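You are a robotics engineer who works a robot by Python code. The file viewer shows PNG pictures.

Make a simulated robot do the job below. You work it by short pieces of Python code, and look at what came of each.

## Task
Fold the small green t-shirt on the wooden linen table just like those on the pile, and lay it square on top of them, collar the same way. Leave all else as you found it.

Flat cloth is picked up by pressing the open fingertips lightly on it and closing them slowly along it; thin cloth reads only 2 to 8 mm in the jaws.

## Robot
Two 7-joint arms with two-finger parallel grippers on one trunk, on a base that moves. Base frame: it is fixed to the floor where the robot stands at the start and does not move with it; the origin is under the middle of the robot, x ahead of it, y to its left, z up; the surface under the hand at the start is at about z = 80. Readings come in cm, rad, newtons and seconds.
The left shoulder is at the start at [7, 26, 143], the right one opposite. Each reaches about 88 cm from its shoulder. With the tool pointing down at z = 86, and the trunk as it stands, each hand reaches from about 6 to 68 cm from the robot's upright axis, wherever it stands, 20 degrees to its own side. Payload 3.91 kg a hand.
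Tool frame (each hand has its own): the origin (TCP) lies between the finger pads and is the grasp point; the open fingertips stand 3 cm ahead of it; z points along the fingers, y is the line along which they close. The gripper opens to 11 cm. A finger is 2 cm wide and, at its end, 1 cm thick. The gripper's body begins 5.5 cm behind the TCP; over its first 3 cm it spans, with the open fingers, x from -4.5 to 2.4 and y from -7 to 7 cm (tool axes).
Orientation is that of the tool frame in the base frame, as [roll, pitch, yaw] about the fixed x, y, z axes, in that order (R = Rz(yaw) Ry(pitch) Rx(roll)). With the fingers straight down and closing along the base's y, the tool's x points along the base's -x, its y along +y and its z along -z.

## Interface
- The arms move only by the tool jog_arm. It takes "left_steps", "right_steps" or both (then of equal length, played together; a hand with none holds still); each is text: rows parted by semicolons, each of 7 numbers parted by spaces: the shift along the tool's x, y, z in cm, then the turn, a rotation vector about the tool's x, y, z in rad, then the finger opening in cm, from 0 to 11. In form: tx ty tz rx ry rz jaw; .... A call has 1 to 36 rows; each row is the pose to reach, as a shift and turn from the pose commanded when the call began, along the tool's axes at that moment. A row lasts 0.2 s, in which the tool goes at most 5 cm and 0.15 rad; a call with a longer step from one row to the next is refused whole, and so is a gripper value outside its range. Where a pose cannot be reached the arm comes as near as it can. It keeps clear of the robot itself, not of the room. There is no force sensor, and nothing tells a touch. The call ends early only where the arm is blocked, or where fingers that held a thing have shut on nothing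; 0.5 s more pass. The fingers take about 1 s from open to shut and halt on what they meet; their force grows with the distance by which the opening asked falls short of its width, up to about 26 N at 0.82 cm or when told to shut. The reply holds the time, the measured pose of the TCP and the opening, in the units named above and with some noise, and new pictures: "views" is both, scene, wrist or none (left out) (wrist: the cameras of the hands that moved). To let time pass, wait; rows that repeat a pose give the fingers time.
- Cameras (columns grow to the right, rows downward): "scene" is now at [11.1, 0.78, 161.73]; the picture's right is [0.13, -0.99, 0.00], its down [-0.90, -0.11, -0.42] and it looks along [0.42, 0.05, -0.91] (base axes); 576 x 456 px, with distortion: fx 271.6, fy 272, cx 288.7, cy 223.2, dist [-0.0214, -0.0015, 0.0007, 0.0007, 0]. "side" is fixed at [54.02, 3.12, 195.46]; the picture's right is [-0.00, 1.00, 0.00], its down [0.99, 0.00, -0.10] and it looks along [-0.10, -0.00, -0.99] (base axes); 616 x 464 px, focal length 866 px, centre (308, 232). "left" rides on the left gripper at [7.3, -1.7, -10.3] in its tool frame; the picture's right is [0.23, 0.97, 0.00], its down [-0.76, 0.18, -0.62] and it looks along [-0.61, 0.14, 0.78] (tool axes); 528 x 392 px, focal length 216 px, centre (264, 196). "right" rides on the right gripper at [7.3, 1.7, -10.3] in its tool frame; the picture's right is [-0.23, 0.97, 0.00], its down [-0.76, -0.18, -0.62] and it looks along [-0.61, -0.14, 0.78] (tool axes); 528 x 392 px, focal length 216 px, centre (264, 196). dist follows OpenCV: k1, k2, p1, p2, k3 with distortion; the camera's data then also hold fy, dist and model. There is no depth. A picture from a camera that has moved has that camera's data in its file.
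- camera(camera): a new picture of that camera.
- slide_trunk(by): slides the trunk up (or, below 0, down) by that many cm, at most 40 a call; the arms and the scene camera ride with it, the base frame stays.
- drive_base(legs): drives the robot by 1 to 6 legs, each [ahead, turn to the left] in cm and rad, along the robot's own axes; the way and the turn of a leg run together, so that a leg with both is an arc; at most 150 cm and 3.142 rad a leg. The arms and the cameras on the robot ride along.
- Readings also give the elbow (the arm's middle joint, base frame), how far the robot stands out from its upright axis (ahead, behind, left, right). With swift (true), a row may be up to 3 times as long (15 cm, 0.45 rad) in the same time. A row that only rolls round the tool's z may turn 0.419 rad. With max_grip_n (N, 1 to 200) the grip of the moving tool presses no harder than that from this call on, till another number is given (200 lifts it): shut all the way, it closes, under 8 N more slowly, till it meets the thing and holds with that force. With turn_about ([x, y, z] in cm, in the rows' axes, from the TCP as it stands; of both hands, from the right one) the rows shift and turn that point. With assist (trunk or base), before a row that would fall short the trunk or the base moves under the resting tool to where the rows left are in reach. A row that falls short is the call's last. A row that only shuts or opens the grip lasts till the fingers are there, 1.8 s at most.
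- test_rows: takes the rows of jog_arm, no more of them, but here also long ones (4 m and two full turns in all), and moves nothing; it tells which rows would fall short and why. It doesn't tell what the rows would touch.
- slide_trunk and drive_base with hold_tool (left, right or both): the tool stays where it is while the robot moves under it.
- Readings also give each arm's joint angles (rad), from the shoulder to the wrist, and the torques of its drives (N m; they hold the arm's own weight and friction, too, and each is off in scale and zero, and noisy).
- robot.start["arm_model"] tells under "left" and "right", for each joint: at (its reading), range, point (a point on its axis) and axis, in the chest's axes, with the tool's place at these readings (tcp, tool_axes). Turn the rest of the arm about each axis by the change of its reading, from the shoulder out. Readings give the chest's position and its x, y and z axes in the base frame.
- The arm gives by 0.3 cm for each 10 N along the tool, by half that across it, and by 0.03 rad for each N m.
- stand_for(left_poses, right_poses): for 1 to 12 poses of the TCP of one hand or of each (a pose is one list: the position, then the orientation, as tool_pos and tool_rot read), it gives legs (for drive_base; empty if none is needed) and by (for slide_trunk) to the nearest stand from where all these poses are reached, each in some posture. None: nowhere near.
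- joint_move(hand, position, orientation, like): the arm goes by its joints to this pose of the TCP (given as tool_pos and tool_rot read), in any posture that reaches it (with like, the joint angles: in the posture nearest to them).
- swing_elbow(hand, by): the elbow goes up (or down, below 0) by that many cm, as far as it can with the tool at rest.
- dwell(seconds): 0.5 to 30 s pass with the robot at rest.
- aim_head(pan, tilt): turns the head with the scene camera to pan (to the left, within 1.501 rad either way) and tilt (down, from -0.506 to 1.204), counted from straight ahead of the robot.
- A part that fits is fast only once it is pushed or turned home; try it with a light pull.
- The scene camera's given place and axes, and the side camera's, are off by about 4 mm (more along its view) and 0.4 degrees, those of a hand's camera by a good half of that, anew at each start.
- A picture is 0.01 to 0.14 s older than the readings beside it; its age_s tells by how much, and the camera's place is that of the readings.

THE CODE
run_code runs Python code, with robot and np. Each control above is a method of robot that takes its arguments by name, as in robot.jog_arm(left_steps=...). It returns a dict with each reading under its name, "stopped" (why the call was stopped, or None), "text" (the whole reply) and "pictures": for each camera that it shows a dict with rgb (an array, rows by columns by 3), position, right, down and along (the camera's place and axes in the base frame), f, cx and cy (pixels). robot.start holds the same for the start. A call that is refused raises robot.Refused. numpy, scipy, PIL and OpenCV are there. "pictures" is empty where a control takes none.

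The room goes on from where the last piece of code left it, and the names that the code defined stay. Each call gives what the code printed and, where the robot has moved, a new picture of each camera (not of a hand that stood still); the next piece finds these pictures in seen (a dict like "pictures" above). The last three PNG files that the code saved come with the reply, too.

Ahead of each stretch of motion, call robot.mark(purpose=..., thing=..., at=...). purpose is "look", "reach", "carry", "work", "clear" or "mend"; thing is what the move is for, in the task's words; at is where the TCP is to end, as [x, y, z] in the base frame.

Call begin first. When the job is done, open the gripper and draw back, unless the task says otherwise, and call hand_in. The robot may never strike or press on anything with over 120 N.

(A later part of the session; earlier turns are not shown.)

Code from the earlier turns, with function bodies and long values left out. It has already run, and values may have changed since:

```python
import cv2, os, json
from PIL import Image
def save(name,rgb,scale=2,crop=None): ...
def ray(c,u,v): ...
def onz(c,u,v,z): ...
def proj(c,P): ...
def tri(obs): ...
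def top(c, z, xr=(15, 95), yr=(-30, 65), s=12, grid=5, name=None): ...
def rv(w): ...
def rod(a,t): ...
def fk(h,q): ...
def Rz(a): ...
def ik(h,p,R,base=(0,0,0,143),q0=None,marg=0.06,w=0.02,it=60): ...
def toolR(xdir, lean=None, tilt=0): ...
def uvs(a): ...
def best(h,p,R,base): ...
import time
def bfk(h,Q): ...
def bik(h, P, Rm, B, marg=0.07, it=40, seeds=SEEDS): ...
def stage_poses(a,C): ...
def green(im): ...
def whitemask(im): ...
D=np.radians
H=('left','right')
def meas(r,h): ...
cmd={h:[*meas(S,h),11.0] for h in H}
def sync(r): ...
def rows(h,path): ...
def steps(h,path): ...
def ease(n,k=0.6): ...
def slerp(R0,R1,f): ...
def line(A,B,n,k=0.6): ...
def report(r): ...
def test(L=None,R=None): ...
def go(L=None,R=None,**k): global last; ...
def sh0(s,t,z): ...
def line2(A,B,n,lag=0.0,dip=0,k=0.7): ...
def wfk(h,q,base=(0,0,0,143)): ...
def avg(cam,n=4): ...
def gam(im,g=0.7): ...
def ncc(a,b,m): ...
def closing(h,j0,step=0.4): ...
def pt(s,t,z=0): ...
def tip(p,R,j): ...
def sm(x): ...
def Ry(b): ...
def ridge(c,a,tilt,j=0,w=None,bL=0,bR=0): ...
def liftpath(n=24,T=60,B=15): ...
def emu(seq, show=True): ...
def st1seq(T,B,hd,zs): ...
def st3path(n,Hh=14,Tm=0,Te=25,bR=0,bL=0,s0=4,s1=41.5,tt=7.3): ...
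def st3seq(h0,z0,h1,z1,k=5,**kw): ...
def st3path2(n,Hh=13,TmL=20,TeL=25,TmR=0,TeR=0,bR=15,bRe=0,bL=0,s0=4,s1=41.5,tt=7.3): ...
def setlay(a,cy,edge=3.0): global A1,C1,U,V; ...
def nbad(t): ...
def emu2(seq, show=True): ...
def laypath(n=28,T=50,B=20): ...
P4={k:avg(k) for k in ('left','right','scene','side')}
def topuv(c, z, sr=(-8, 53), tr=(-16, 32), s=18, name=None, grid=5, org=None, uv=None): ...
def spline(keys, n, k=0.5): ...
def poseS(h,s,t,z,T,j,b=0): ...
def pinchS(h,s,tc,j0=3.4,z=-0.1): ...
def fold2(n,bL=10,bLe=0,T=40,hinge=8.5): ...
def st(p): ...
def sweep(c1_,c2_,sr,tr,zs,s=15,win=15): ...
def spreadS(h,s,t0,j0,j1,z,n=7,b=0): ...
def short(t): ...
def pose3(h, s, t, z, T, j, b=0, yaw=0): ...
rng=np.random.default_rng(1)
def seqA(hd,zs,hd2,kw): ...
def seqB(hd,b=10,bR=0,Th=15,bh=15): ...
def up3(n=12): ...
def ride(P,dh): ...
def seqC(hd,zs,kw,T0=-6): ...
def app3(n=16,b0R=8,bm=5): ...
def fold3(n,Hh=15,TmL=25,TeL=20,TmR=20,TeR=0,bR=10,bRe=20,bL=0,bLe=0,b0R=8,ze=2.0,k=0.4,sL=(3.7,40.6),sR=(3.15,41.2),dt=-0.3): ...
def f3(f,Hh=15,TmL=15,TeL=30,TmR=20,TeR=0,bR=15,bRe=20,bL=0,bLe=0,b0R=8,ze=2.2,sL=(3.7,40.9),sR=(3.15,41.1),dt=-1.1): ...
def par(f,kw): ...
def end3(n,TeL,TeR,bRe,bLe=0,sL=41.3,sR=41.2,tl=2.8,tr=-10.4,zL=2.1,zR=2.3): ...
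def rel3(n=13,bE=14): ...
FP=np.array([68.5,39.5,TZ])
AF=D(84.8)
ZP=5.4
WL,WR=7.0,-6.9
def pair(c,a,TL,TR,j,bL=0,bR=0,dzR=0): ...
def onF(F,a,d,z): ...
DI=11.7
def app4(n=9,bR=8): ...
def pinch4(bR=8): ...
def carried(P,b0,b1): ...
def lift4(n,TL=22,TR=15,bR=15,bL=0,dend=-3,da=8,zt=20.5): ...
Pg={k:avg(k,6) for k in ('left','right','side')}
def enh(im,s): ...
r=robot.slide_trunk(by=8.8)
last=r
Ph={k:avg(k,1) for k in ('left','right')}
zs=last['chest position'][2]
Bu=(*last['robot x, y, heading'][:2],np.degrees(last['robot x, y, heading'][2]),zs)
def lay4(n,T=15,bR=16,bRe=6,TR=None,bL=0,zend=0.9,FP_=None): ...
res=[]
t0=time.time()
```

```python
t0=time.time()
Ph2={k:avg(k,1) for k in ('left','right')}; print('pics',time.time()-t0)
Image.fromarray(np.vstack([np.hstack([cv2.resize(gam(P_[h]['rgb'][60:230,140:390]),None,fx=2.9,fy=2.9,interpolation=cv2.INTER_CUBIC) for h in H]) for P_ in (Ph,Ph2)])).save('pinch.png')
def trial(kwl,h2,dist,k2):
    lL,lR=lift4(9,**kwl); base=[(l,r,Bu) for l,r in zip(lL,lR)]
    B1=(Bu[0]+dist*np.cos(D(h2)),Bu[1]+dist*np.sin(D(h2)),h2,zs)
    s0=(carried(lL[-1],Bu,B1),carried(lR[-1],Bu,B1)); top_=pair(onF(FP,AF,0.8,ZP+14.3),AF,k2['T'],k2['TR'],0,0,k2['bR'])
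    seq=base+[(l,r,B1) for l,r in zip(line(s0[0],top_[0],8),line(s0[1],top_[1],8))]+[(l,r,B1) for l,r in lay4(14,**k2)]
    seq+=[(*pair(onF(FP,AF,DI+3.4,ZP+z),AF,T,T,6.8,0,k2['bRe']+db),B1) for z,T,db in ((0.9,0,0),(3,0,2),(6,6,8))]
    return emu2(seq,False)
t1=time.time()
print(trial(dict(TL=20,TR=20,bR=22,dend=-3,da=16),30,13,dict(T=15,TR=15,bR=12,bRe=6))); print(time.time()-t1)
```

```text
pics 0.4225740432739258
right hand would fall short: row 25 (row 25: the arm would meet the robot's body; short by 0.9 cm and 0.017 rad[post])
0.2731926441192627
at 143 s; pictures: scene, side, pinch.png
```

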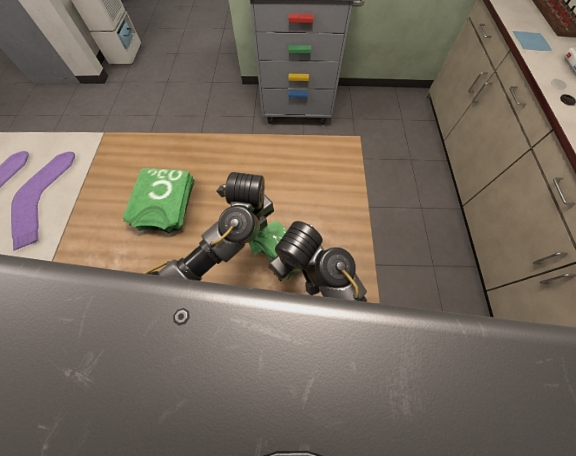

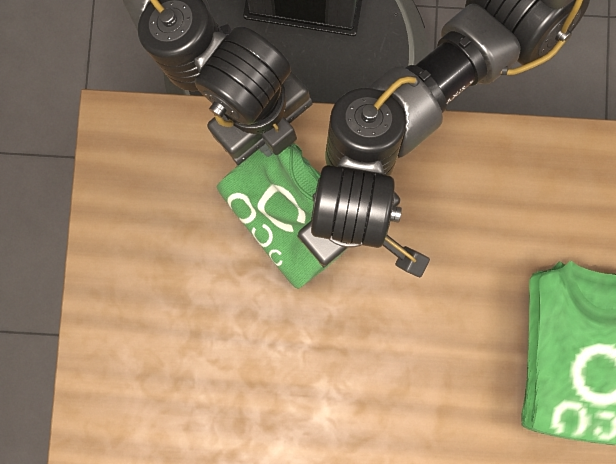

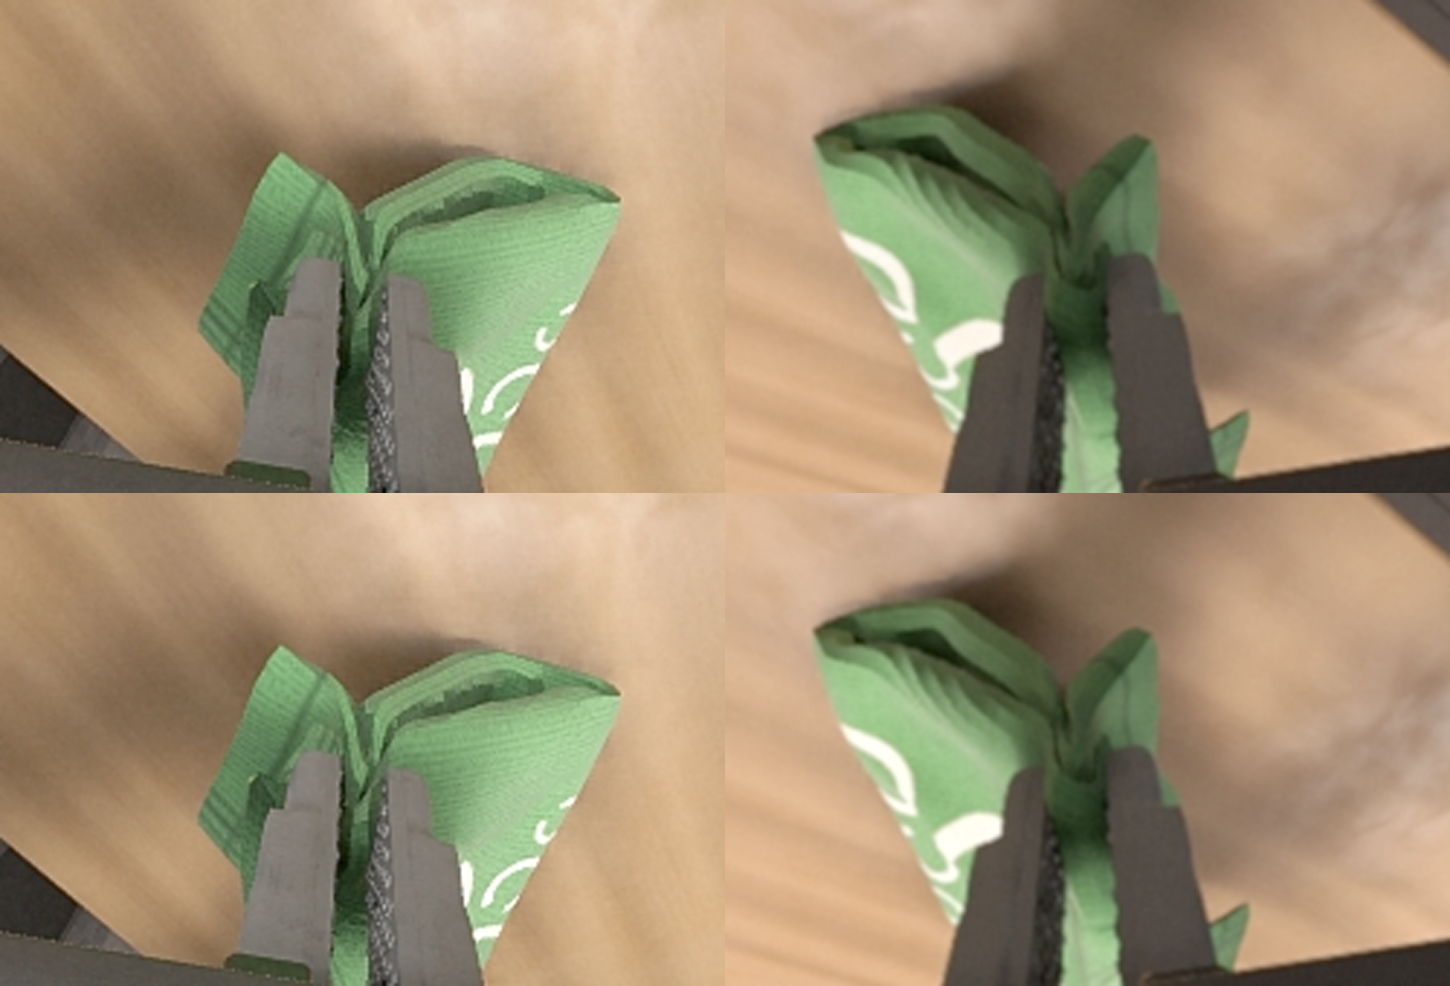

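```python
res=[];t0=time.time()
while time.time()-t0<70:
    kwl=dict(TL=int(rng.choice([15,22])),TR=int(rng.choice([10,20])),bR=int(rng.choice([18,24])),dend=int(rng.choice([-3,-7])),da=int(rng.choice([12,18])))
    h2=int(rng.choice([26,29,32]));dist=int(rng.choice([11,13,15]));k2=dict(T=int(rng.choice([10,15])),TR=int(rng.choice([5,15])),bR=int(rng.choice([12,18,24])),bRe=int(rng.choice([4,8,12])))
    t=trial(kwl,h2,dist,k2);res.append((nbad(t),k2['bRe'],h2,dist,k2,kwl,short(t)[:80]))
res.sort(key=lambda x:x[:2]);print(len(res),sum(x[0]==0 for x in res))
for x in res[:26]: print(x)
```

```text
155 0
(1, 4, 29, 13, {'T': 15, 'TR': 15, 'bR': 12, 'bRe': 4}, {'TL': 15, 'TR': 20, 'bR': 24, 'dend': -3, 'da': 12}, "right: row 25 (row 25: the arm would meet the robot's body; short by 0.9 cm and ")
(1, 4, 32, 13, {'T': 10, 'TR': 15, 'bR': 18, 'bRe': 4}, {'TL': 22, 'TR': 10, 'bR': 24, 'dend': -3, 'da': 18}, "right: row 23 (row 23: the arm would meet the robot's body; short by 1.1 cm and ")
(1, 4, 29, 13, {'T': 10, 'TR': 15, 'bR': 18, 'bRe': 4}, {'TL': 22, 'TR': 10, 'bR': 24, 'dend': -7, 'da': 18}, "right: row 20 (row 20: the arm would meet the robot's body; short by 1.0 cm and ")
(1, 4, 26, 13, {'T': 15, 'TR': 15, 'bR': 18, 'bRe': 4}, {'TL': 15, 'TR': 20, 'bR': 24, 'dend': -7, 'da': 12}, "right: row 23 (row 23: the arm would meet the robot's body; short by 2.0 cm and ")
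(1, 4, 32, 13, {'T': 10, 'TR': 15, 'bR': 12, 'bRe': 4}, {'TL': 22, 'TR': 20, 'bR': 24, 'dend': -3, 'da': 18}, "right: row 26 (row 26: the arm would meet the robot's body; short by 1.8 cm and ")
(1, 4, 26, 13, {'T': 10, 'TR': 15, 'bR': 12, 'bRe': 4}, {'TL': 15, 'TR': 10, 'bR': 18, 'dend': -3, 'da': 12}, "right: row 23 (row 23: the arm would meet the robot's body; short by 1.5 cm and ")
(1, 4, 29, 13, {'T': 15, 'TR': 15, 'bR': 18, 'bRe': 4}, {'TL': 22, 'TR': 10, 'bR': 18, 'dend': -3, 'da': 18}, "right: row 23 (row 23: the arm would meet the robot's body; short by 2.1 cm and ")
(1, 4, 29, 11, {'T': 15, 'TR': 15, 'bR': 12, 'bRe': 4}, {'TL': 22, 'TR': 10, 'bR': 18, 'dend': -3, 'da': 18}, "right: row 24 (row 24: the arm would meet the robot's body; short by 0.9 cm and ")
(1, 4, 26, 13, {'T': 10, 'TR': 15, 'bR': 12, 'bRe': 4}, {'TL': 22, 'TR': 20, 'bR': 24, 'dend': -7, 'da': 12}, "right: row 23 (row 23: the arm would meet the robot's body; short by 0.4 cm and ")
(1, 4, 32, 11, {'T': 15, 'TR': 15, 'bR': 12, 'bRe': 4}, {'TL': 15, 'TR': 20, 'bR': 18, 'dend': -3, 'da': 18}, "right: row 26 (row 26: the arm would meet the robot's body; short by 1.0 cm and ")
(1, 4, 29, 15, {'T': 10, 'TR': 15, 'bR': 18, 'bRe': 4}, {'TL': 22, 'TR': 20, 'bR': 24, 'dend': -3, 'da': 18}, "right: row 24 (row 24: the arm would meet the robot's body; short by 0.9 cm and ")
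(1, 8, 32, 11, {'T': 10, 'TR': 15, 'bR': 12, 'bRe': 8}, {'TL': 15, 'TR': 10, 'bR': 18, 'dend': -3, 'da': 18}, "right: row 25 (row 25: the arm would meet the robot's body; short by 0.6 cm and ")
(1, 8, 29, 11, {'T': 10, 'TR': 15, 'bR': 18, 'bRe': 8}, {'TL': 22, 'TR': 20, 'bR': 24, 'dend': -7, 'da': 18}, "right: row 21 (row 21: the arm would meet the robot's body; short by 0.7 cm and ")
(1, 8, 26, 11, {'T': 15, 'TR': 15, 'bR': 12, 'bRe': 8}, {'TL': 15, 'TR': 10, 'bR': 24, 'dend': -7, 'da': 18}, "right: row 17 (row 17: the arm would meet the robot's body; short by 0.6 cm and ")
(1, 8, 29, 15, {'T': 10, 'TR': 15, 'bR': 18, 'bRe': 8}, {'TL': 22, 'TR': 10, 'bR': 18, 'dend': -3, 'da': 18}, "right: row 24 (row 24: the arm would meet the robot's body; short by 2.0 cm and ")
(1, 8, 26, 13, {'T': 15, 'TR': 15, 'bR': 12, 'bRe': 8}, {'TL': 15, 'TR': 20, 'bR': 18, 'dend': -7, 'da': 12}, "right: row 24 (row 24: the arm would meet the robot's body; short by 0.9 cm and ")
(1, 8, 26, 13, {'T': 15, 'TR': 15, 'bR': 12, 'bRe': 8}, {'TL': 22, 'TR': 20, 'bR': 18, 'dend': -3, 'da': 18}, "right: row 24 (row 24: the arm would meet the robot's body; short by 1.6 cm and ")
(1, 8, 29, 15, {'T': 15, 'TR': 15, 'bR': 12, 'bRe': 8}, {'TL': 22, 'TR': 10, 'bR': 18, 'dend': -7, 'da': 18}, "right: row 25 (row 25: the arm would meet the robot's body; short by 2.0 cm and ")
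(1, 8, 29, 13, {'T': 15, 'TR': 15, 'bR': 18, 'bRe': 8}, {'TL': 22, 'TR': 20, 'bR': 18, 'dend': -7, 'da': 18}, "right: row 24 (row 24: the arm would meet the robot's body; short by 0.6 cm and ")
(1, 8, 26, 15, {'T': 10, 'TR': 15, 'bR': 18, 'bRe': 8}, {'TL': 15, 'TR': 20, 'bR': 24, 'dend': -3, 'da': 12}, "right: row 24 (row 24: the arm would meet the robot's body; short by 1.9 cm and ")
(1, 8, 26, 11, {'T': 10, 'TR': 15, 'bR': 18, 'bRe': 8}, {'TL': 22, 'TR': 20, 'bR': 18, 'dend': -7, 'da': 12}, "right: row 24 (row 24: the arm would meet the robot's body; short by 0.9 cm and ")
(1, 8, 32, 15, {'T': 10, 'TR': 15, 'bR': 24, 'bRe': 8}, {'TL': 22, 'TR': 20, 'bR': 24, 'dend': -3, 'da': 18}, "right: row 25 (row 25: the arm would meet the robot's body; short by 1.6 cm and ")
(1, 12, 29, 13, {'T': 10, 'TR': 15, 'bR': 12, 'bRe': 12}, {'TL': 22, 'TR': 10, 'bR': 18, 'dend': -3, 'da': 18}, "right: row 24 (row 24: the arm would meet the robot's body; short by 0.9 cm and ")
(1, 12, 29, 15, {'T': 15, 'TR': 15, 'bR': 18, 'bRe': 12}, {'TL': 15, 'TR': 10, 'bR': 24, 'dend': -7, 'da': 18}, "right: row 21 (row 21: the arm would meet the robot's body; short by 0.5 cm and ")
(1, 12, 29, 15, {'T': 15, 'TR': 15, 'bR': 18, 'bRe': 12}, {'TL': 15, 'TR': 20, 'bR': 24, 'dend': -3, 'da': 12}, "right: row 25 (row 25: the arm would meet the robot's body; short by 1.0 cm and ")
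(1, 12, 29, 11, {'T': 10, 'TR': 15, 'bR': 12, 'bRe': 12}, {'TL': 15, 'TR': 10, 'bR': 24, 'dend': -3, 'da': 18}, "right: row 23 (row 23: the arm would meet the robot's body; short by 1.7 cm and ")
at 143 s; pictures: scene, side
```

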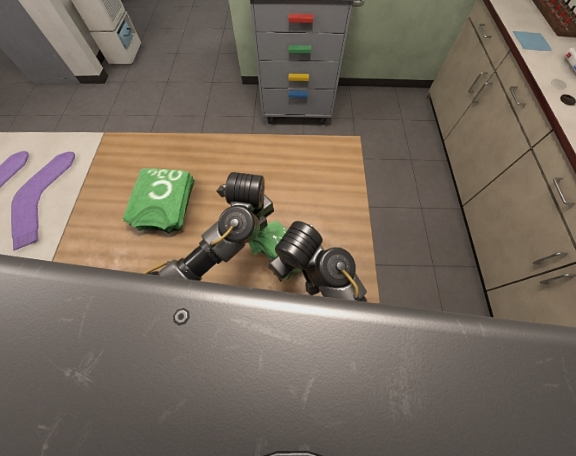

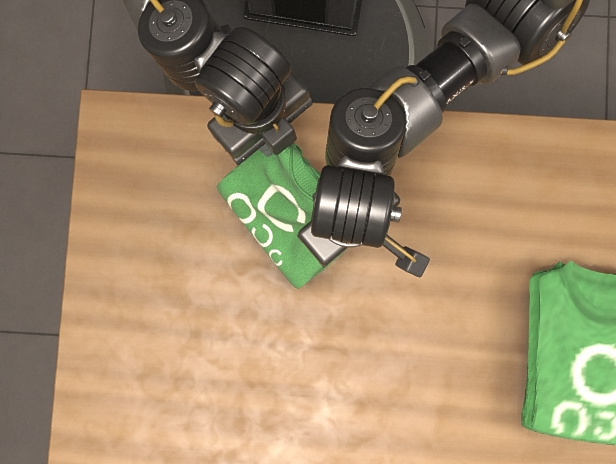

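```python
def lay4(n,T=15,bR=16,bRe=6,TR=None,bL=0,zend=0.9,FP_=None,m1=0.7,m2=0.15):
    F=FP if FP_ is None else FP_; TR=T if TR is None else TR
    K=spline([[0,0.8,ZP+14.3,T,TR,bR,bL],[0.14,1.2,ZP+12.3,T,TR,bR,bL],[0.5,8.0,ZP+8.0,T*0.7,TR*m1,bR,bL],[0.78,DI+0.9,ZP+4.2,T*0.15,TR*m2,(bR+bRe)/2,bL/2],[1,DI+0.6,ZP+zend,0,0,bRe,0]],n,0.4)
    return [pair(onF(F,AF,k[0],k[1]),AF,k[2],k[3],0,k[5],k[4]) for k in K]
res=[];t0=time.time()
while time.time()-t0<70:
    kwl=dict(TL=20,TR=20,bR=22,dend=-3,da=16)
    h2=int(rng.choice([26,29,32,35]));dist=int(rng.choice([9,11,13]));k2=dict(T=int(rng.choice([10,15])),TR=int(rng.choice([18,25,32])),bR=int(rng.choice([0,6,12])),bRe=int(rng.choice([0,4,8])),m1=float(rng.choice([0.6,0.85])),m2=float(rng.choice([0.15,0.35])))
    t=trial(kwl,h2,dist,k2);res.append((nbad(t),k2['TR']*k2['m2'],h2,dist,k2,short(t)[:80]))
res.sort(key=lambda x:x[:2]);print(len(res),sum(x[0]==0 for x in res))
for x in res[:26]: print(x)
```

```text
161 3
(0, 6.3, 29, 13, {'T': 10, 'TR': 18, 'bR': 6, 'bRe': 4, 'm1': 0.85, 'm2': 0.35}, 'ok')
(0, 11.2, 26, 13, {'T': 10, 'TR': 32, 'bR': 0, 'bRe': 4, 'm1': 0.6, 'm2': 0.35}, 'ok')
(0, 11.2, 26, 13, {'T': 10, 'TR': 32, 'bR': 0, 'bRe': 0, 'm1': 0.6, 'm2': 0.35}, 'ok')
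(1, 2.6999999999999997, 26, 11, {'T': 10, 'TR': 18, 'bR': 12, 'bRe': 8, 'm1': 0.85, 'm2': 0.15}, "right: row 26 (row 26: the arm would meet the robot's body; short by 1.8 cm and ")
(1, 2.6999999999999997, 26, 11, {'T': 15, 'TR': 18, 'bR': 12, 'bRe': 8, 'm1': 0.6, 'm2': 0.15}, "right: row 24 (row 24: the arm would meet the robot's body; short by 0.7 cm and ")
(1, 2.6999999999999997, 29, 11, {'T': 15, 'TR': 18, 'bR': 6, 'bRe': 4, 'm1': 0.85, 'm2': 0.15}, "right: row 26 (row 26: the arm would meet the robot's body; short by 0.9 cm and ")
(1, 2.6999999999999997, 26, 13, {'T': 15, 'TR': 18, 'bR': 0, 'bRe': 4, 'm1': 0.6, 'm2': 0.15}, "right: row 23 (row 23: the arm would meet the robot's body; short by 0.8 cm and ")
(1, 2.6999999999999997, 29, 13, {'T': 15, 'TR': 18, 'bR': 12, 'bRe': 4, 'm1': 0.6, 'm2': 0.15}, "right: row 25 (row 25: the arm would meet the robot's body; short by 1.0 cm and ")
(1, 2.6999999999999997, 26, 13, {'T': 10, 'TR': 18, 'bR': 6, 'bRe': 0, 'm1': 0.6, 'm2': 0.15}, "right: row 24 (row 24: the arm would meet the robot's body; short by 1.5 cm and ")
(1, 3.75, 29, 9, {'T': 10, 'TR': 25, 'bR': 12, 'bRe': 8, 'm1': 0.85, 'm2': 0.15}, "right: row 27 (row 27: the arm would meet the robot's body; short by 1.0 cm and ")
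(1, 3.75, 29, 9, {'T': 15, 'TR': 25, 'bR': 12, 'bRe': 8, 'm1': 0.6, 'm2': 0.15}, "right: row 26 (row 26: the arm would meet the robot's body; short by 0.5 cm and ")
(1, 3.75, 29, 11, {'T': 10, 'TR': 25, 'bR': 12, 'bRe': 4, 'm1': 0.85, 'm2': 0.15}, "right: row 27 (row 27: the arm would meet the robot's body; short by 1.2 cm and ")
(1, 3.75, 26, 13, {'T': 15, 'TR': 25, 'bR': 6, 'bRe': 8, 'm1': 0.85, 'm2': 0.15}, "right: row 26 (row 26: the arm would meet the robot's body; short by 1.0 cm and ")
(1, 3.75, 26, 9, {'T': 10, 'TR': 25, 'bR': 6, 'bRe': 8, 'm1': 0.85, 'm2': 0.15}, "right: row 26 (row 26: the arm would meet the robot's body; short by 0.9 cm and ")
(1, 3.75, 29, 9, {'T': 10, 'TR': 25, 'bR': 12, 'bRe': 0, 'm1': 0.85, 'm2': 0.15}, "right: row 27 (row 27: the arm would meet the robot's body; short by 1.1 cm and ")
(1, 3.75, 26, 9, {'T': 15, 'TR': 25, 'bR': 0, 'bRe': 4, 'm1': 0.6, 'm2': 0.15}, "right: row 25 (row 25: the arm would meet the robot's body; short by 1.8 cm and ")
(1, 3.75, 26, 9, {'T': 15, 'TR': 25, 'bR': 0, 'bRe': 8, 'm1': 0.85, 'm2': 0.15}, "right: row 26 (row 26: the arm would meet the robot's body; short by 1.7 cm and ")
(1, 3.75, 26, 11, {'T': 15, 'TR': 25, 'bR': 6, 'bRe': 8, 'm1': 0.6, 'm2': 0.15}, "right: row 25 (row 25: the arm would meet the robot's body; short by 0.9 cm and ")
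(1, 3.75, 26, 13, {'T': 10, 'TR': 25, 'bR': 6, 'bRe': 4, 'm1': 0.6, 'm2': 0.15}, "right: row 25 (row 25: the arm would meet the robot's body; short by 0.9 cm and ")
(1, 3.75, 29, 13, {'T': 15, 'TR': 25, 'bR': 12, 'bRe': 4, 'm1': 0.6, 'm2': 0.15}, "right: row 26 (row 26: the arm would meet the robot's body; short by 0.9 cm and ")
(1, 3.75, 26, 11, {'T': 15, 'TR': 25, 'bR': 6, 'bRe': 8, 'm1': 0.6, 'm2': 0.15}, "right: row 25 (row 25: the arm would meet the robot's body; short by 0.9 cm and ")
(1, 3.75, 32, 11, {'T': 10, 'TR': 25, 'bR': 0, 'bRe': 4, 'm1': 0.6, 'm2': 0.15}, "right: row 27 (row 27: the arm would meet the robot's body; short by 1.0 cm and ")
(1, 4.8, 29, 9, {'T': 15, 'TR': 32, 'bR': 6, 'bRe': 8, 'm1': 0.85, 'm2': 0.15}, "right: row 27 (row 27: the arm would meet the robot's body; short by 0.4 cm and ")
(1, 4.8, 29, 13, {'T': 10, 'TR': 32, 'bR': 0, 'bRe': 4, 'm1': 0.85, 'm2': 0.15}, "right: row 27 (row 27: the arm would meet the robot's body; short by 1.1 cm and ")
(1, 4.8, 29, 11, {'T': 15, 'TR': 32, 'bR': 6, 'bRe': 4, 'm1': 0.6, 'm2': 0.15}, "right: row 27 (row 27: the arm would meet the robot's body; short by 1.3 cm and ")
(1, 4.8, 29, 13, {'T': 10, 'TR': 32, 'bR': 12, 'bRe': 8, 'm1': 0.6, 'm2': 0.15}, "right: row 27 (row 27: the arm would meet the robot's body; short by 1.3 cm and ")
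at 143 s; pictures: scene, side
```

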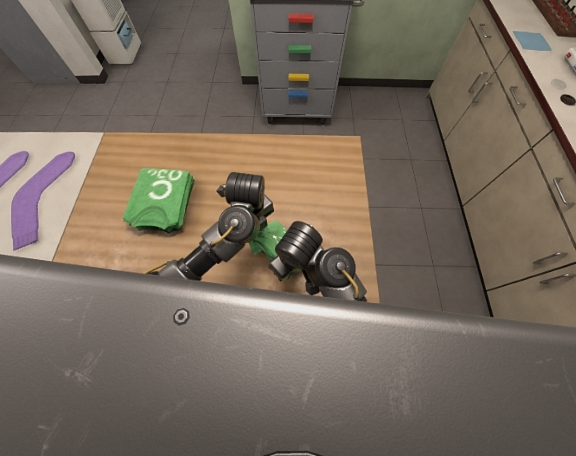

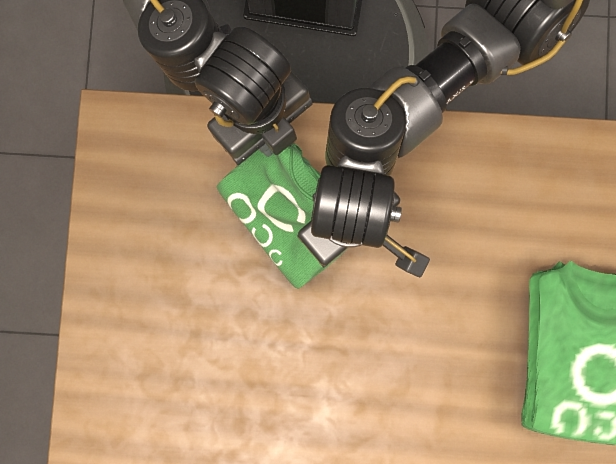

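```python
lL,lR=lift4(14,TL=20,TR=20,bR=22,dend=-3,da=16,zt=21); t=test(lL,lR)
if 'every row' in t['text']:
    r=go(lL,lR,views='wrist'); Pi=r['pictures']
    Image.fromarray(np.hstack([cv2.resize(gam(Pi[h]['rgb'][60:230,140:390]),None,fx=2.9,fy=2.9,interpolation=cv2.INTER_CUBIC) for h in H])).save('pinch.png')
    if not r['stopped'] and r['left_finger_gap']>0.75 and r['right_finger_gap']>1.0:
        r=robot.drive_base(legs=[[0,float(D(27.5)-r['robot x, y, heading'][2])],[13,0]]); last=r; sync(r); report(r); print(r['text'][:300])
```

```text
[array([1.61, 0.05]), array([1.92, 0.06])]
every row is in reach
stopped: None t 147.2 chest [0.04, -0.02, 142.81] base [0.2, 0.35, -0.159]
left [ 50.51  -2.62 103.87] off [-0.08  0.01  0.05] rot off 0.006 gap 0.92 q [ 0.41  0.04 -0.81  1.83  0.77 -1.83 -1.92] tau [10.21 -5.28  3.84  7.94  0.14  0.44  0.38] elb [27.7, 21.0, 108.9]
right [ 42.35 -15.17 103.61] off [ 0.05 -0.01 -0.  ] rot off 0.007 gap 1.23 q [ 0.01 -0.09 -0.34  2.13 -0.23 -1.67 -0.67] tau [ 9.75 -4.21 -1.59  5.95 -0.09  0.45 -0.2 ] elb [6.9, -23.0, 105.3]
stopped: None t 151.5 chest [11.86, 6.19, 142.81] base [11.5, 6.07, 0.481]
left [ 53.8   34.33 103.77] off [0. 0. 0.] rot off 0.000 gap 0.87 q [ 0.41  0.04 -0.8   1.83  0.77 -1.83 -1.92] tau [10.32 -6.03  3.86  7.84  0.15  0.38  0.41] elb [21.2, 39.4, 108.8]
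right [ 54.75  19.34 103.5 ] off [0. 0. 0.] rot off 0.000 gap 1.2 q [ 0.01 -0.1  -0.33  2.13 -0.22 -1.67 -0.69] tau [ 9.59 -4.63 -1.63  5.94 -0.11  0.24 -0.29] elb [30.6, -8.0, 105.3]
time_s: 151.5
left_tool_pos: [53.8, 34.33, 103.77]
left_tool_rot: [2.791, -0.002, 1.627]
left_finger_gap: 0.87
left_joint angles: [0.405, 0.035, -0.801, 1.829, 0.77, -1.831, -1.916]
left_joint torques: [10.32, -6.03, 3.86, 7.84, 0.15, 0.38, 0.41]
left_elbow: [21.2, 39.4, 108.8]
right_tool_pos: [54.7
at 152 s; pictures: scene, right, left, side, pinch.png
```

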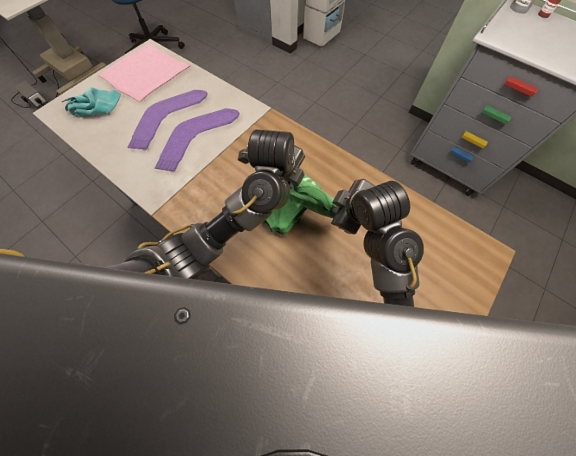

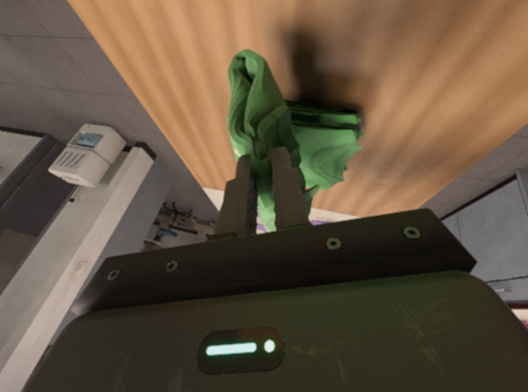

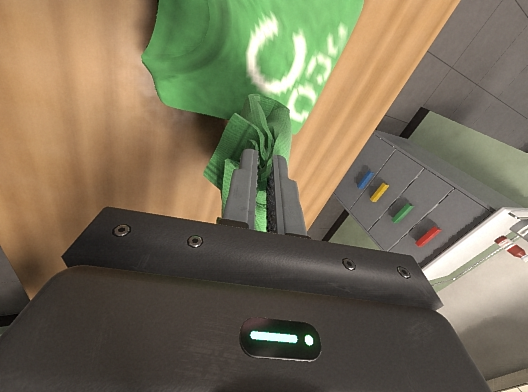

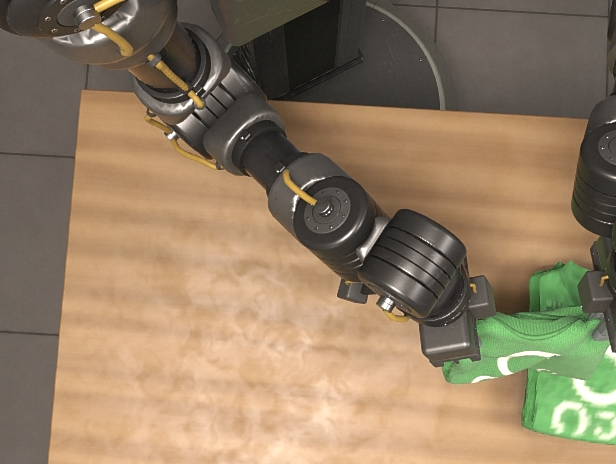

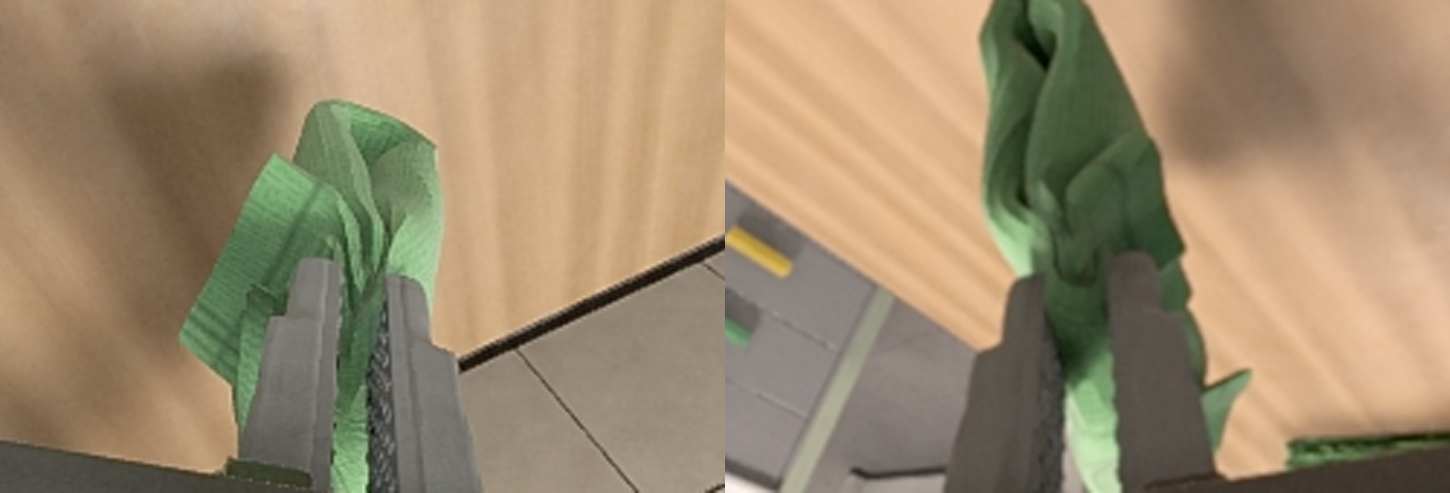

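```python
Pj=dict(seen)
uF,vF=uvs(AF)
Image.fromarray(np.hstack([topuv(c,85.4,sr=(-4,27),tr=(-13,13),s=16,org=FP,uv=(uF,vF)) for c in (Pj['left'],P4['side'],P4['scene'])])).save('pile.png')
Hm,Sc=None,None
print('ring',tri([(P4['side'],570,417.5),(Pj['left'],302,110)]))
def full(k2,n1=14,n2=20):
    top_=pair(onF(FP,AF,0.8,ZP+14.3),AF,k2['T'],k2['TR'],0,0,k2['bR'])
    A=[]
    for i,h in enumerate(H):
        p=line(cmd[h],top_[i],n1,0.7); z0=cmd[h][0][2]; z1=top_[i][0][2]
        A.append([(np.r_[x[0][:2],z0+(z1-z0)*f**3],x[1],0) for x,f in zip(p,ease(n1,0.7))])
    P=lay4(n2,**k2); return A[0]+[p[0] for p in P],A[1]+[p[1] for p in P]
for k2 in (dict(T=10,TR=18,bR=6,bRe=4,m1=0.85,m2=0.35),dict(T=10,TR=32,bR=0,bRe=4,m1=0.6,m2=0.35),dict(T=10,TR=25,bR=3,bRe=4,m1=0.75,m2=0.4),dict(T=10,TR=25,bR=6,bRe=6,m1=0.8,m2=0.5)):
    L,R=full(k2); print(k2,short(robot.test_rows(left_steps=rows('left',L),right_steps=rows('right',R))['text']))
```

```text
ring (array([65.53, 34.96, 87.73]), [0.34, 0.34])
{'T': 10, 'TR': 18, 'bR': 6, 'bRe': 4, 'm1': 0.85, 'm2': 0.35} right: row 27 (row 27: the arm would meet the robot's body; short by 1.2 cm and 0.035 rad; the last pose is in reach with the trunk moved by -30.0 cm; with assist the robot looks for a place
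{'T': 10, 'TR': 32, 'bR': 0, 'bRe': 4, 'm1': 0.6, 'm2': 0.35} right: row 28 (row 28: the arm would meet the robot's body; short by 0.9 cm and 0.017 rad; the last pose is in reach with the trunk moved by -30.0 cm; with assist the robot looks for a place
{'T': 10, 'TR': 25, 'bR': 3, 'bRe': 4, 'm1': 0.75, 'm2': 0.4} right: row 28 (row 28: the arm would meet the robot's body; short by 0.9 cm and 0.035 rad; the last pose is in reach with the trunk moved by -30.0 cm; with assist the robot looks for a place
{'T': 10, 'TR': 25, 'bR': 6, 'bRe': 6, 'm1': 0.8, 'm2': 0.5} ok
at 152 s; pictures: scene, side, pile.png
```

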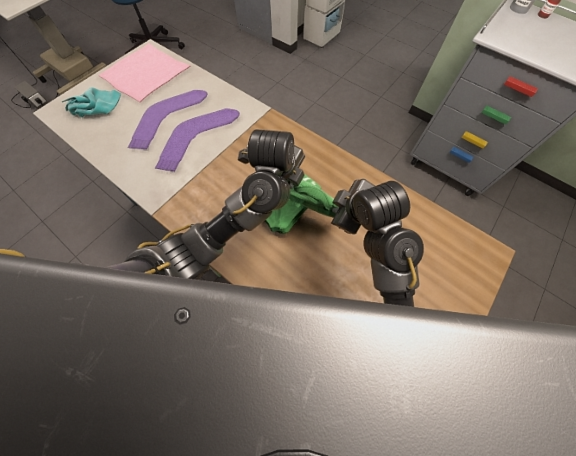

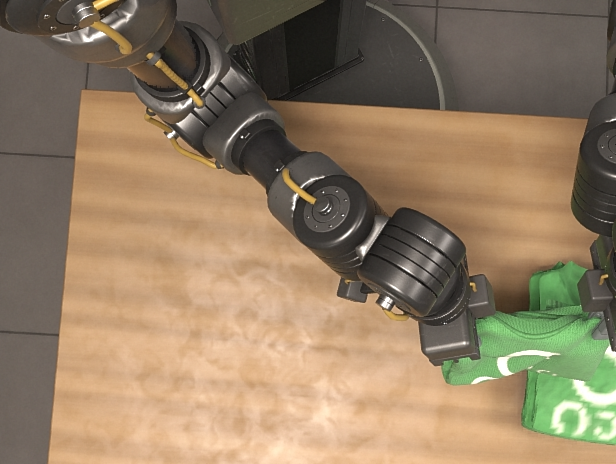

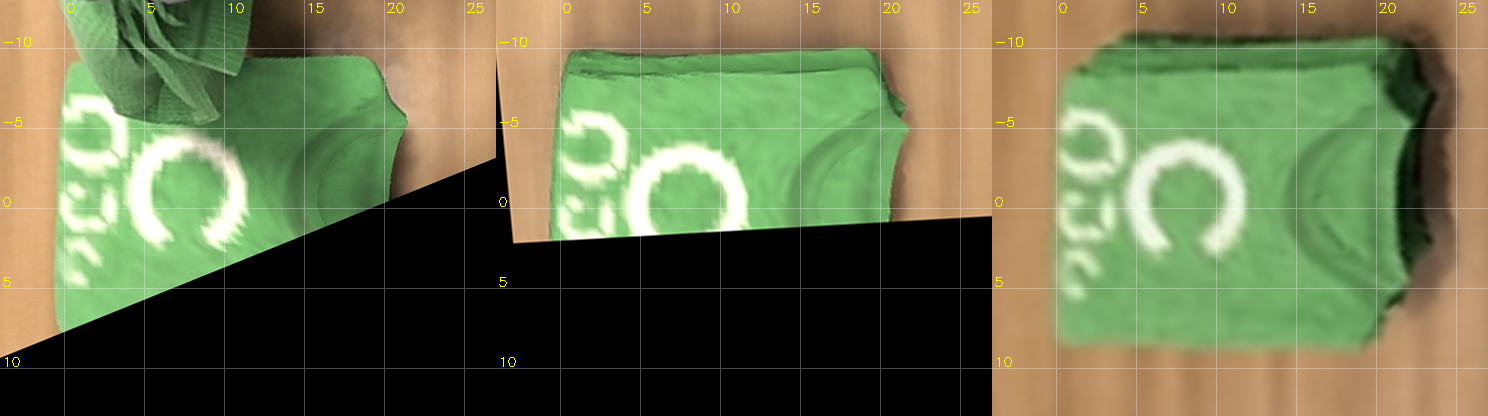

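```python
FP=FP-0.4*vF-0.1*uF
ok=False
for k2 in (dict(T=10,TR=25,bR=6,bRe=6,m1=0.8,m2=0.5),dict(T=10,TR=25,bR=8,bRe=6,m1=0.85,m2=0.6),dict(T=10,TR=30,bR=6,bRe=8,m1=0.8,m2=0.5),dict(T=10,TR=25,bR=4,bRe=4,m1=0.8,m2=0.6),dict(T=10,TR=30,bR=8,bRe=4,m1=0.8,m2=0.6)):
    k2['zend']=1.6; L,R=full(k2); t=test(L,R)
    if 'every row' in t['text']: ok=True;break
print(k2)
if ok:
    r=go(L,R,views='both'); Pk=r['pictures']
    Image.fromarray(np.hstack([cv2.resize(gam(Pk[h]['rgb'][30:250,90:440]),None,fx=2.1,fy=2.1,interpolation=cv2.INTER_CUBIC) for h in H])).save('pinch.png')
    Image.fromarray(np.hstack([topuv(Pk[c],86.6,sr=(-4,27),tr=(-13,13),s=20,org=FP,uv=(uF,vF)) for c in ('side','scene')])).save('pile.png')
```

```text
[array([1.77, 0.02]), array([1.62, 0.05])]
right hand would fall short: row 30 (row 30: the arm would meet the robot's body; short by 0.5 cm and 0.035 rad; the last pose is in reach with the trunk moved by -30.0 cm; with assist the robot looks for a place from which the rows are in reach)
[array([1.77, 0.02]), array([1.62, 0.06])]
right hand would fall short: row 31 (row 31: the arm would meet the robot's body; short by 0.5 cm and 0.052 rad; the last pose is in reach with the trunk moved by -30.0 cm; with assist the robot looks for a place from which the rows are in reach)
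[array([1.77, 0.02]), array([1.61, 0.06])]
right hand would fall short: row 31 (row 31: the arm would meet the robot's body; short by 0.4 cm and 0.035 rad; the last pose is in reach with the trunk moved by -30.0 cm; with assist the robot looks for a place from which the rows are in reach)
[array([1.77, 0.02]), array([1.63, 0.06])]
right hand would fall short: row 31 (row 31: the arm would meet the robot's body; short by 0.6 cm and 0.052 rad; the last pose is in reach with the trunk moved by -30.0 cm; with assist the robot looks for a place from which the rows are in reach)
[array([1.77, 0.02]), array([1.6 , 0.07])]
right hand would fall short: row 32 (row 32: the arm would meet the robot's body; short by 0.5 cm and 0.07 rad; the last pose is in reach with the trunk moved by -30.0 cm; with assist the robot looks for a place from which the rows are in reach)
{'T': 10, 'TR': 30, 'bR': 8, 'bRe': 4, 'm1': 0.8, 'm2': 0.6, 'zend': 1.6}
at 152 s; pictures: scene, side
```

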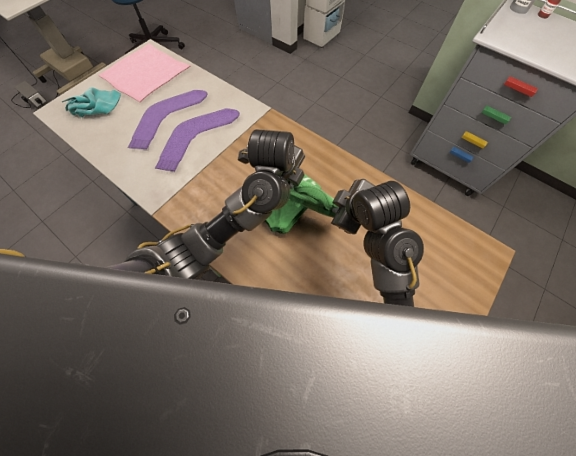

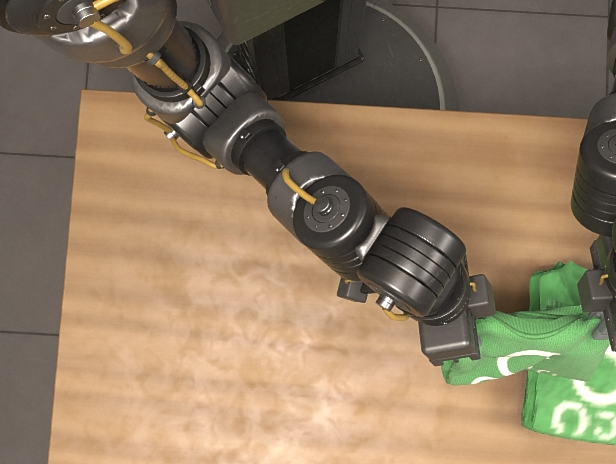

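```python
k2=dict(T=10,TR=20,bR=6,bRe=4,m1=0.8,m2=0.4,zend=1.6)
L,R=full(k2,16,18); L,R=L[:16],R[:16]; t=test(L,R)
if 'every row' in t['text']:
    r=go(L,R,views='wrist'); Pk=r['pictures']
    Image.fromarray(np.hstack([cv2.resize(gam(Pk[h]['rgb'][0:250,90:440]),None,fx=2.1,fy=2.1,interpolation=cv2.INTER_CUBIC) for h in H])).save('pinch.png')
    def lay5(n,T=10,bm=6,bRe=4,m1=0.8,m2=0.4,zend=1.6,TR=20):
        K=spline([[0,0.8,ZP+14.3,T,TR,6],[0.14,1.2,ZP+12.3,T,TR,(6+bm)/2],[0.5,8.0,ZP+8.0,T*0.7,TR*m1,bm],[0.78,DI+0.9,ZP+4.2,T*0.15,TR*m2,(bm+bRe)/2],[1,DI+0.6,ZP+zend,0,0,bRe]],n,0.4)
        P=[pair(onF(FP,AF,k[0],k[1]),AF,k[2],k[3],0,0,k[4]) for k in K]; return [p[0] for p in P],[p[1] for p in P]
    for n in (22,34):
        for kk in (dict(),dict(m1=0.5,m2=0.1),dict(bm=0,bRe=0),dict(bm=14,bRe=10),dict(bm=-4,bRe=-4)):
            L,R=lay5(n,**kk); print(n,kk,short(robot.test_rows(left_steps=rows('left',L),right_steps=rows('right',R))['text'])[:100])
```

```text
[array([1.55, 0.02]), array([1.44, 0.03])]
every row is in reach
stopped: None t 156.0 chest [11.65, 6.1, 142.81] base [11.5, 6.07, 0.481]
left [ 67.71  46.03 102.8 ] off [-0.17 -0.15  0.15] rot off 0.004 gap 0.87 q [ 0.8  -0.24 -0.17  0.92  0.45 -1.58 -2.3 ] tau [17.16 -5.    0.81  9.08  0.17 -0.02  0.46] elb [35.3, 37.1, 119.5]
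right [ 65.98  32.   102.57] off [-0.12 -0.07  0.07] rot off 0.003 gap 1.22 q [ 0.61 -0.12 -0.63  1.35 -0.16 -1.68 -0.24] tau [20.03 -5.19  2.27  6.32  0.19  0.02 -0.23] elb [47.7, 2.6, 113.5]
22 {} ok
22 {'m1': 0.5, 'm2': 0.1} ok
22 {'bm': 0, 'bRe': 0} ok
22 {'bm': 14, 'bRe': 10} ok
22 {'bm': -4, 'bRe': -4} ok
34 {} ok
34 {'m1': 0.5, 'm2': 0.1} ok
34 {'bm': 0, 'bRe': 0} ok
34 {'bm': 14, 'bRe': 10} ok
34 {'bm': -4, 'bRe': -4} ok
at 156 s; pictures: scene, right, left, side, pinch.png
```

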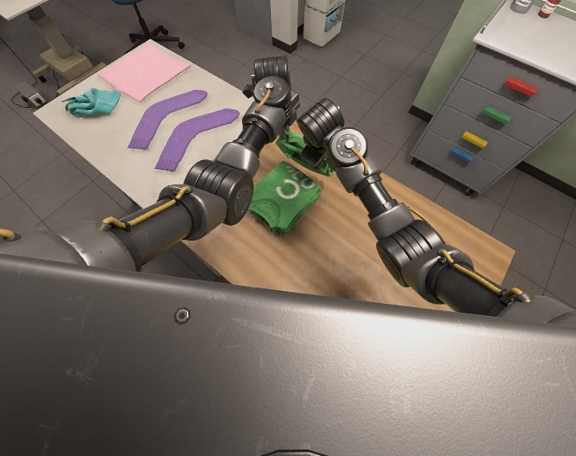

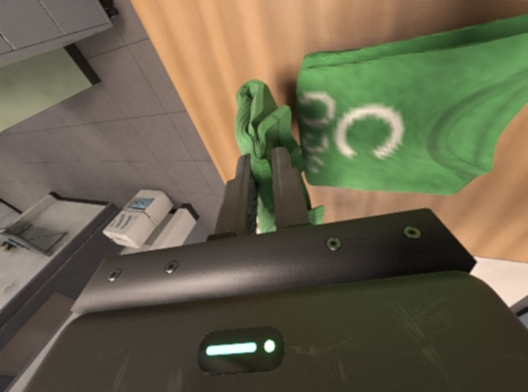

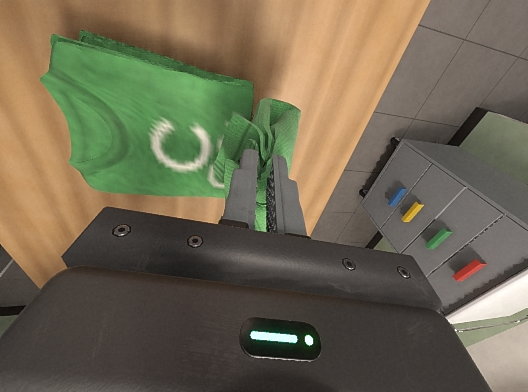

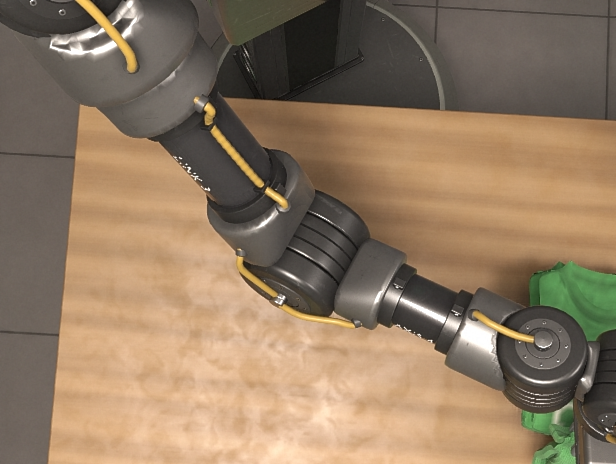

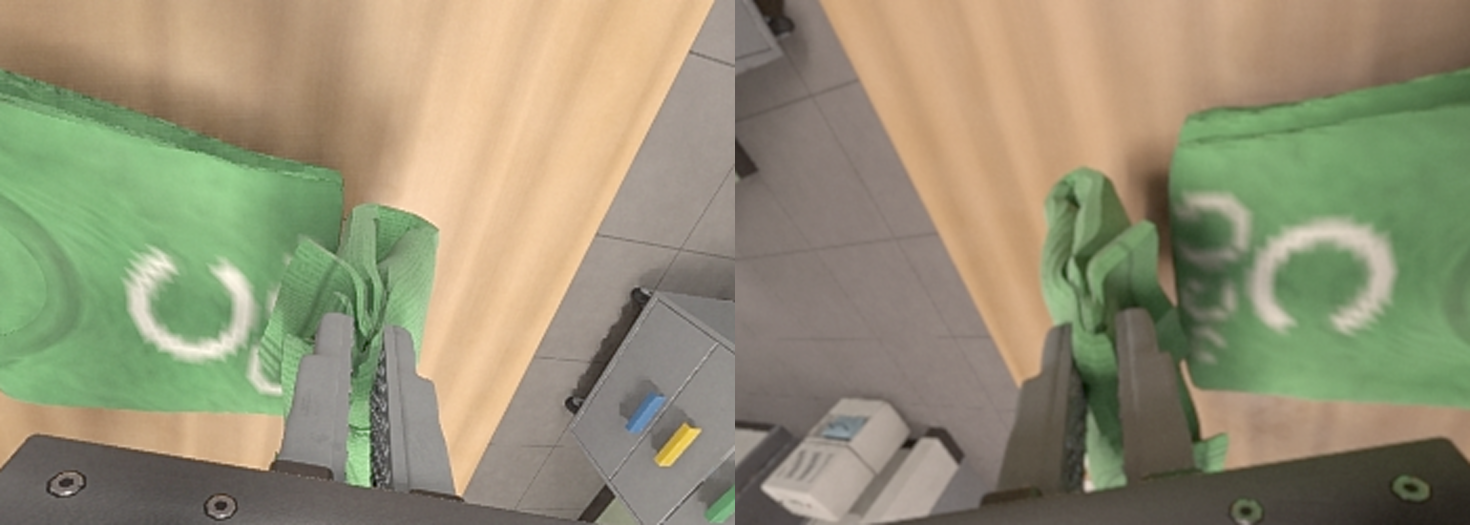

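```python
Pl=dict(seen)
def dw(p): q=np.array(p)-FP; return np.array([q@uF,q@vF,p[2]]).round(2)
best=[]
for z in np.arange(84,87.1,0.2):
    a=topuv(Pl['left'],z,(4,13),(-5,4),20,grid=0,org=FP,uv=(uF,vF))[...,2].astype(float);b=topuv(Pl['right'],z,(4,13),(-5,4),20,grid=0,org=FP,uv=(uF,vF))[...,2].astype(float)
    best.append((round(z,1),round(float(ncc(a,b,np.ones(a.shape,bool))),3)))
best.sort(key=lambda x:-x[1]);print(best[:4]); zp=best[0][0]
Image.fromarray(np.hstack([topuv(Pl[c],zp,sr=(-6,27),tr=(-13,13),s=22,org=FP,uv=(uF,vF)) for c in H])).save('pile.png')
print('R bottom corner',[dw(onz(Pl['right'],255,82,z)) for z in (86,87,88)])
print('L bottom corner',[dw(onz(Pl['left'],280,101,z)) for z in (86,87,88)])
```

```text
[(np.float64(85.8), 0.985), (np.float64(86.0), 0.948), (np.float64(85.6), 0.916), (np.float64(86.2), 0.824)]
R bottom corner [array([-4.78, -7.77, 86.  ]), array([-4.32, -8.09, 87.  ]), array([-3.86, -8.41, 88.  ])]
L bottom corner [array([-3.46,  7.56, 86.  ]), array([-3.15,  7.81, 87.  ]), array([-2.83,  8.05, 88.  ])]
at 156 s; pictures: pile.png
```

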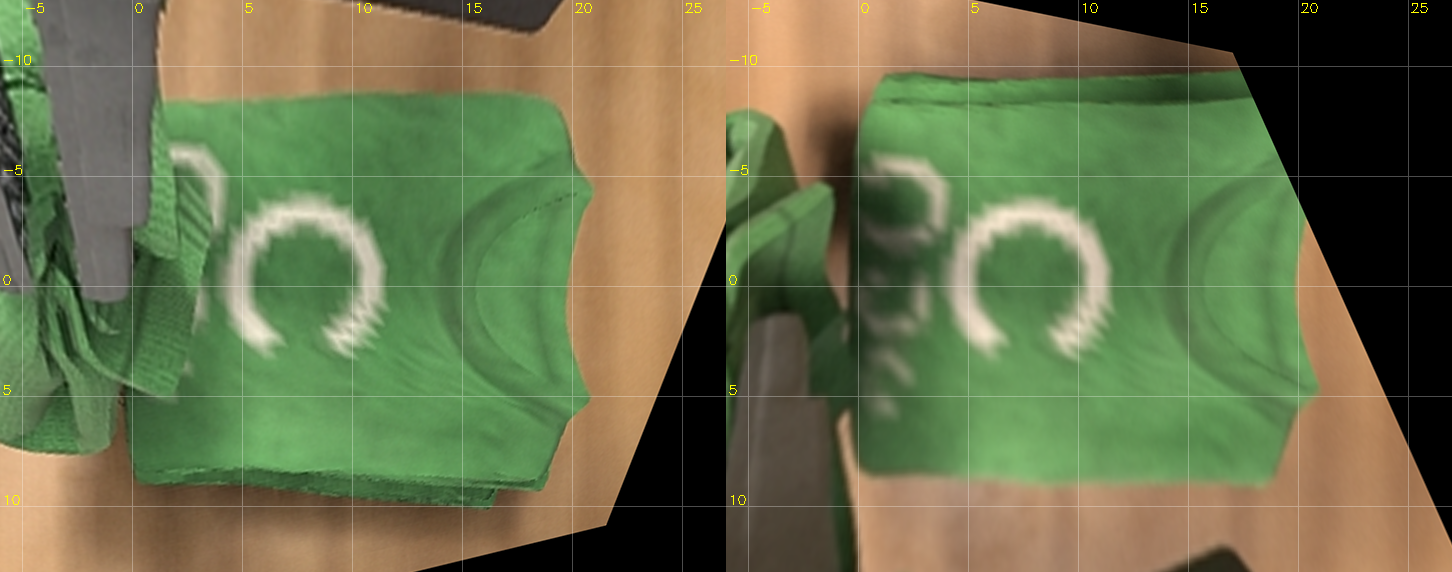

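```python
K=spline([[0,0.8,ZP+14.3,10,20,6],[0.25,4.8,ZP+13.2,9,17,5],[0.52,8.8,ZP+9.3,6,11,4],[0.8,DI+0.9,ZP+4.6,1.5,3,3],[1,DI+0.6,ZP+1.7,0,0,2]],26,0.5)
P=[pair(onF(FP,AF,k[0],k[1]),AF,k[2],k[3],0,0,k[4]) for k in K]; L=[p[0] for p in P];R=[p[1] for p in P]
t=test(L,R)
if 'every row' in t['text']:
    r=go(L,R,views='both'); Pm=r['pictures']
    Image.fromarray(np.hstack([cv2.resize(gam(Pm[h]['rgb'][30:250,90:440]),None,fx=2.1,fy=2.1,interpolation=cv2.INTER_CUBIC) for h in H])).save('pinch.png')
    Image.fromarray(np.hstack([topuv(Pm[c],86.8,sr=(-5,25),tr=(-13,13),s=22,org=FP,uv=(uF,vF)) for c in H])).save('pile.png')
```

```text
[array([1.14, 0.01]), array([1.11, 0.03])]
every row is in reach
stopped: None t 163.3 chest [11.42, 5.94, 142.77] base [11.49, 6.07, 0.481]
left [56.82 46.93 90.75] off [-0.13 -0.25  0.65] rot off 0.005 gap 0.85 q [ 0.55 -0.14 -0.23  1.01  0.47 -1.58 -2.35] tau [11.04 -2.96  1.43  6.    0.22  0.71  0.29] elb [28.2, 37.3, 112.6]
right [55.42 33.16 90.53] off [-0.26 -0.07  0.43] rot off 0.010 gap 1.2 q [ 0.68 -0.21 -0.58  0.81 -1.08 -1.32  0.67] tau [17.42 -4.12  1.23  3.91 -0.05 -0.38 -0.07] elb [47.5, 6.5, 115.9]
at 164 s; pictures: scene, right, left, side, pinch.png, pile.png
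```

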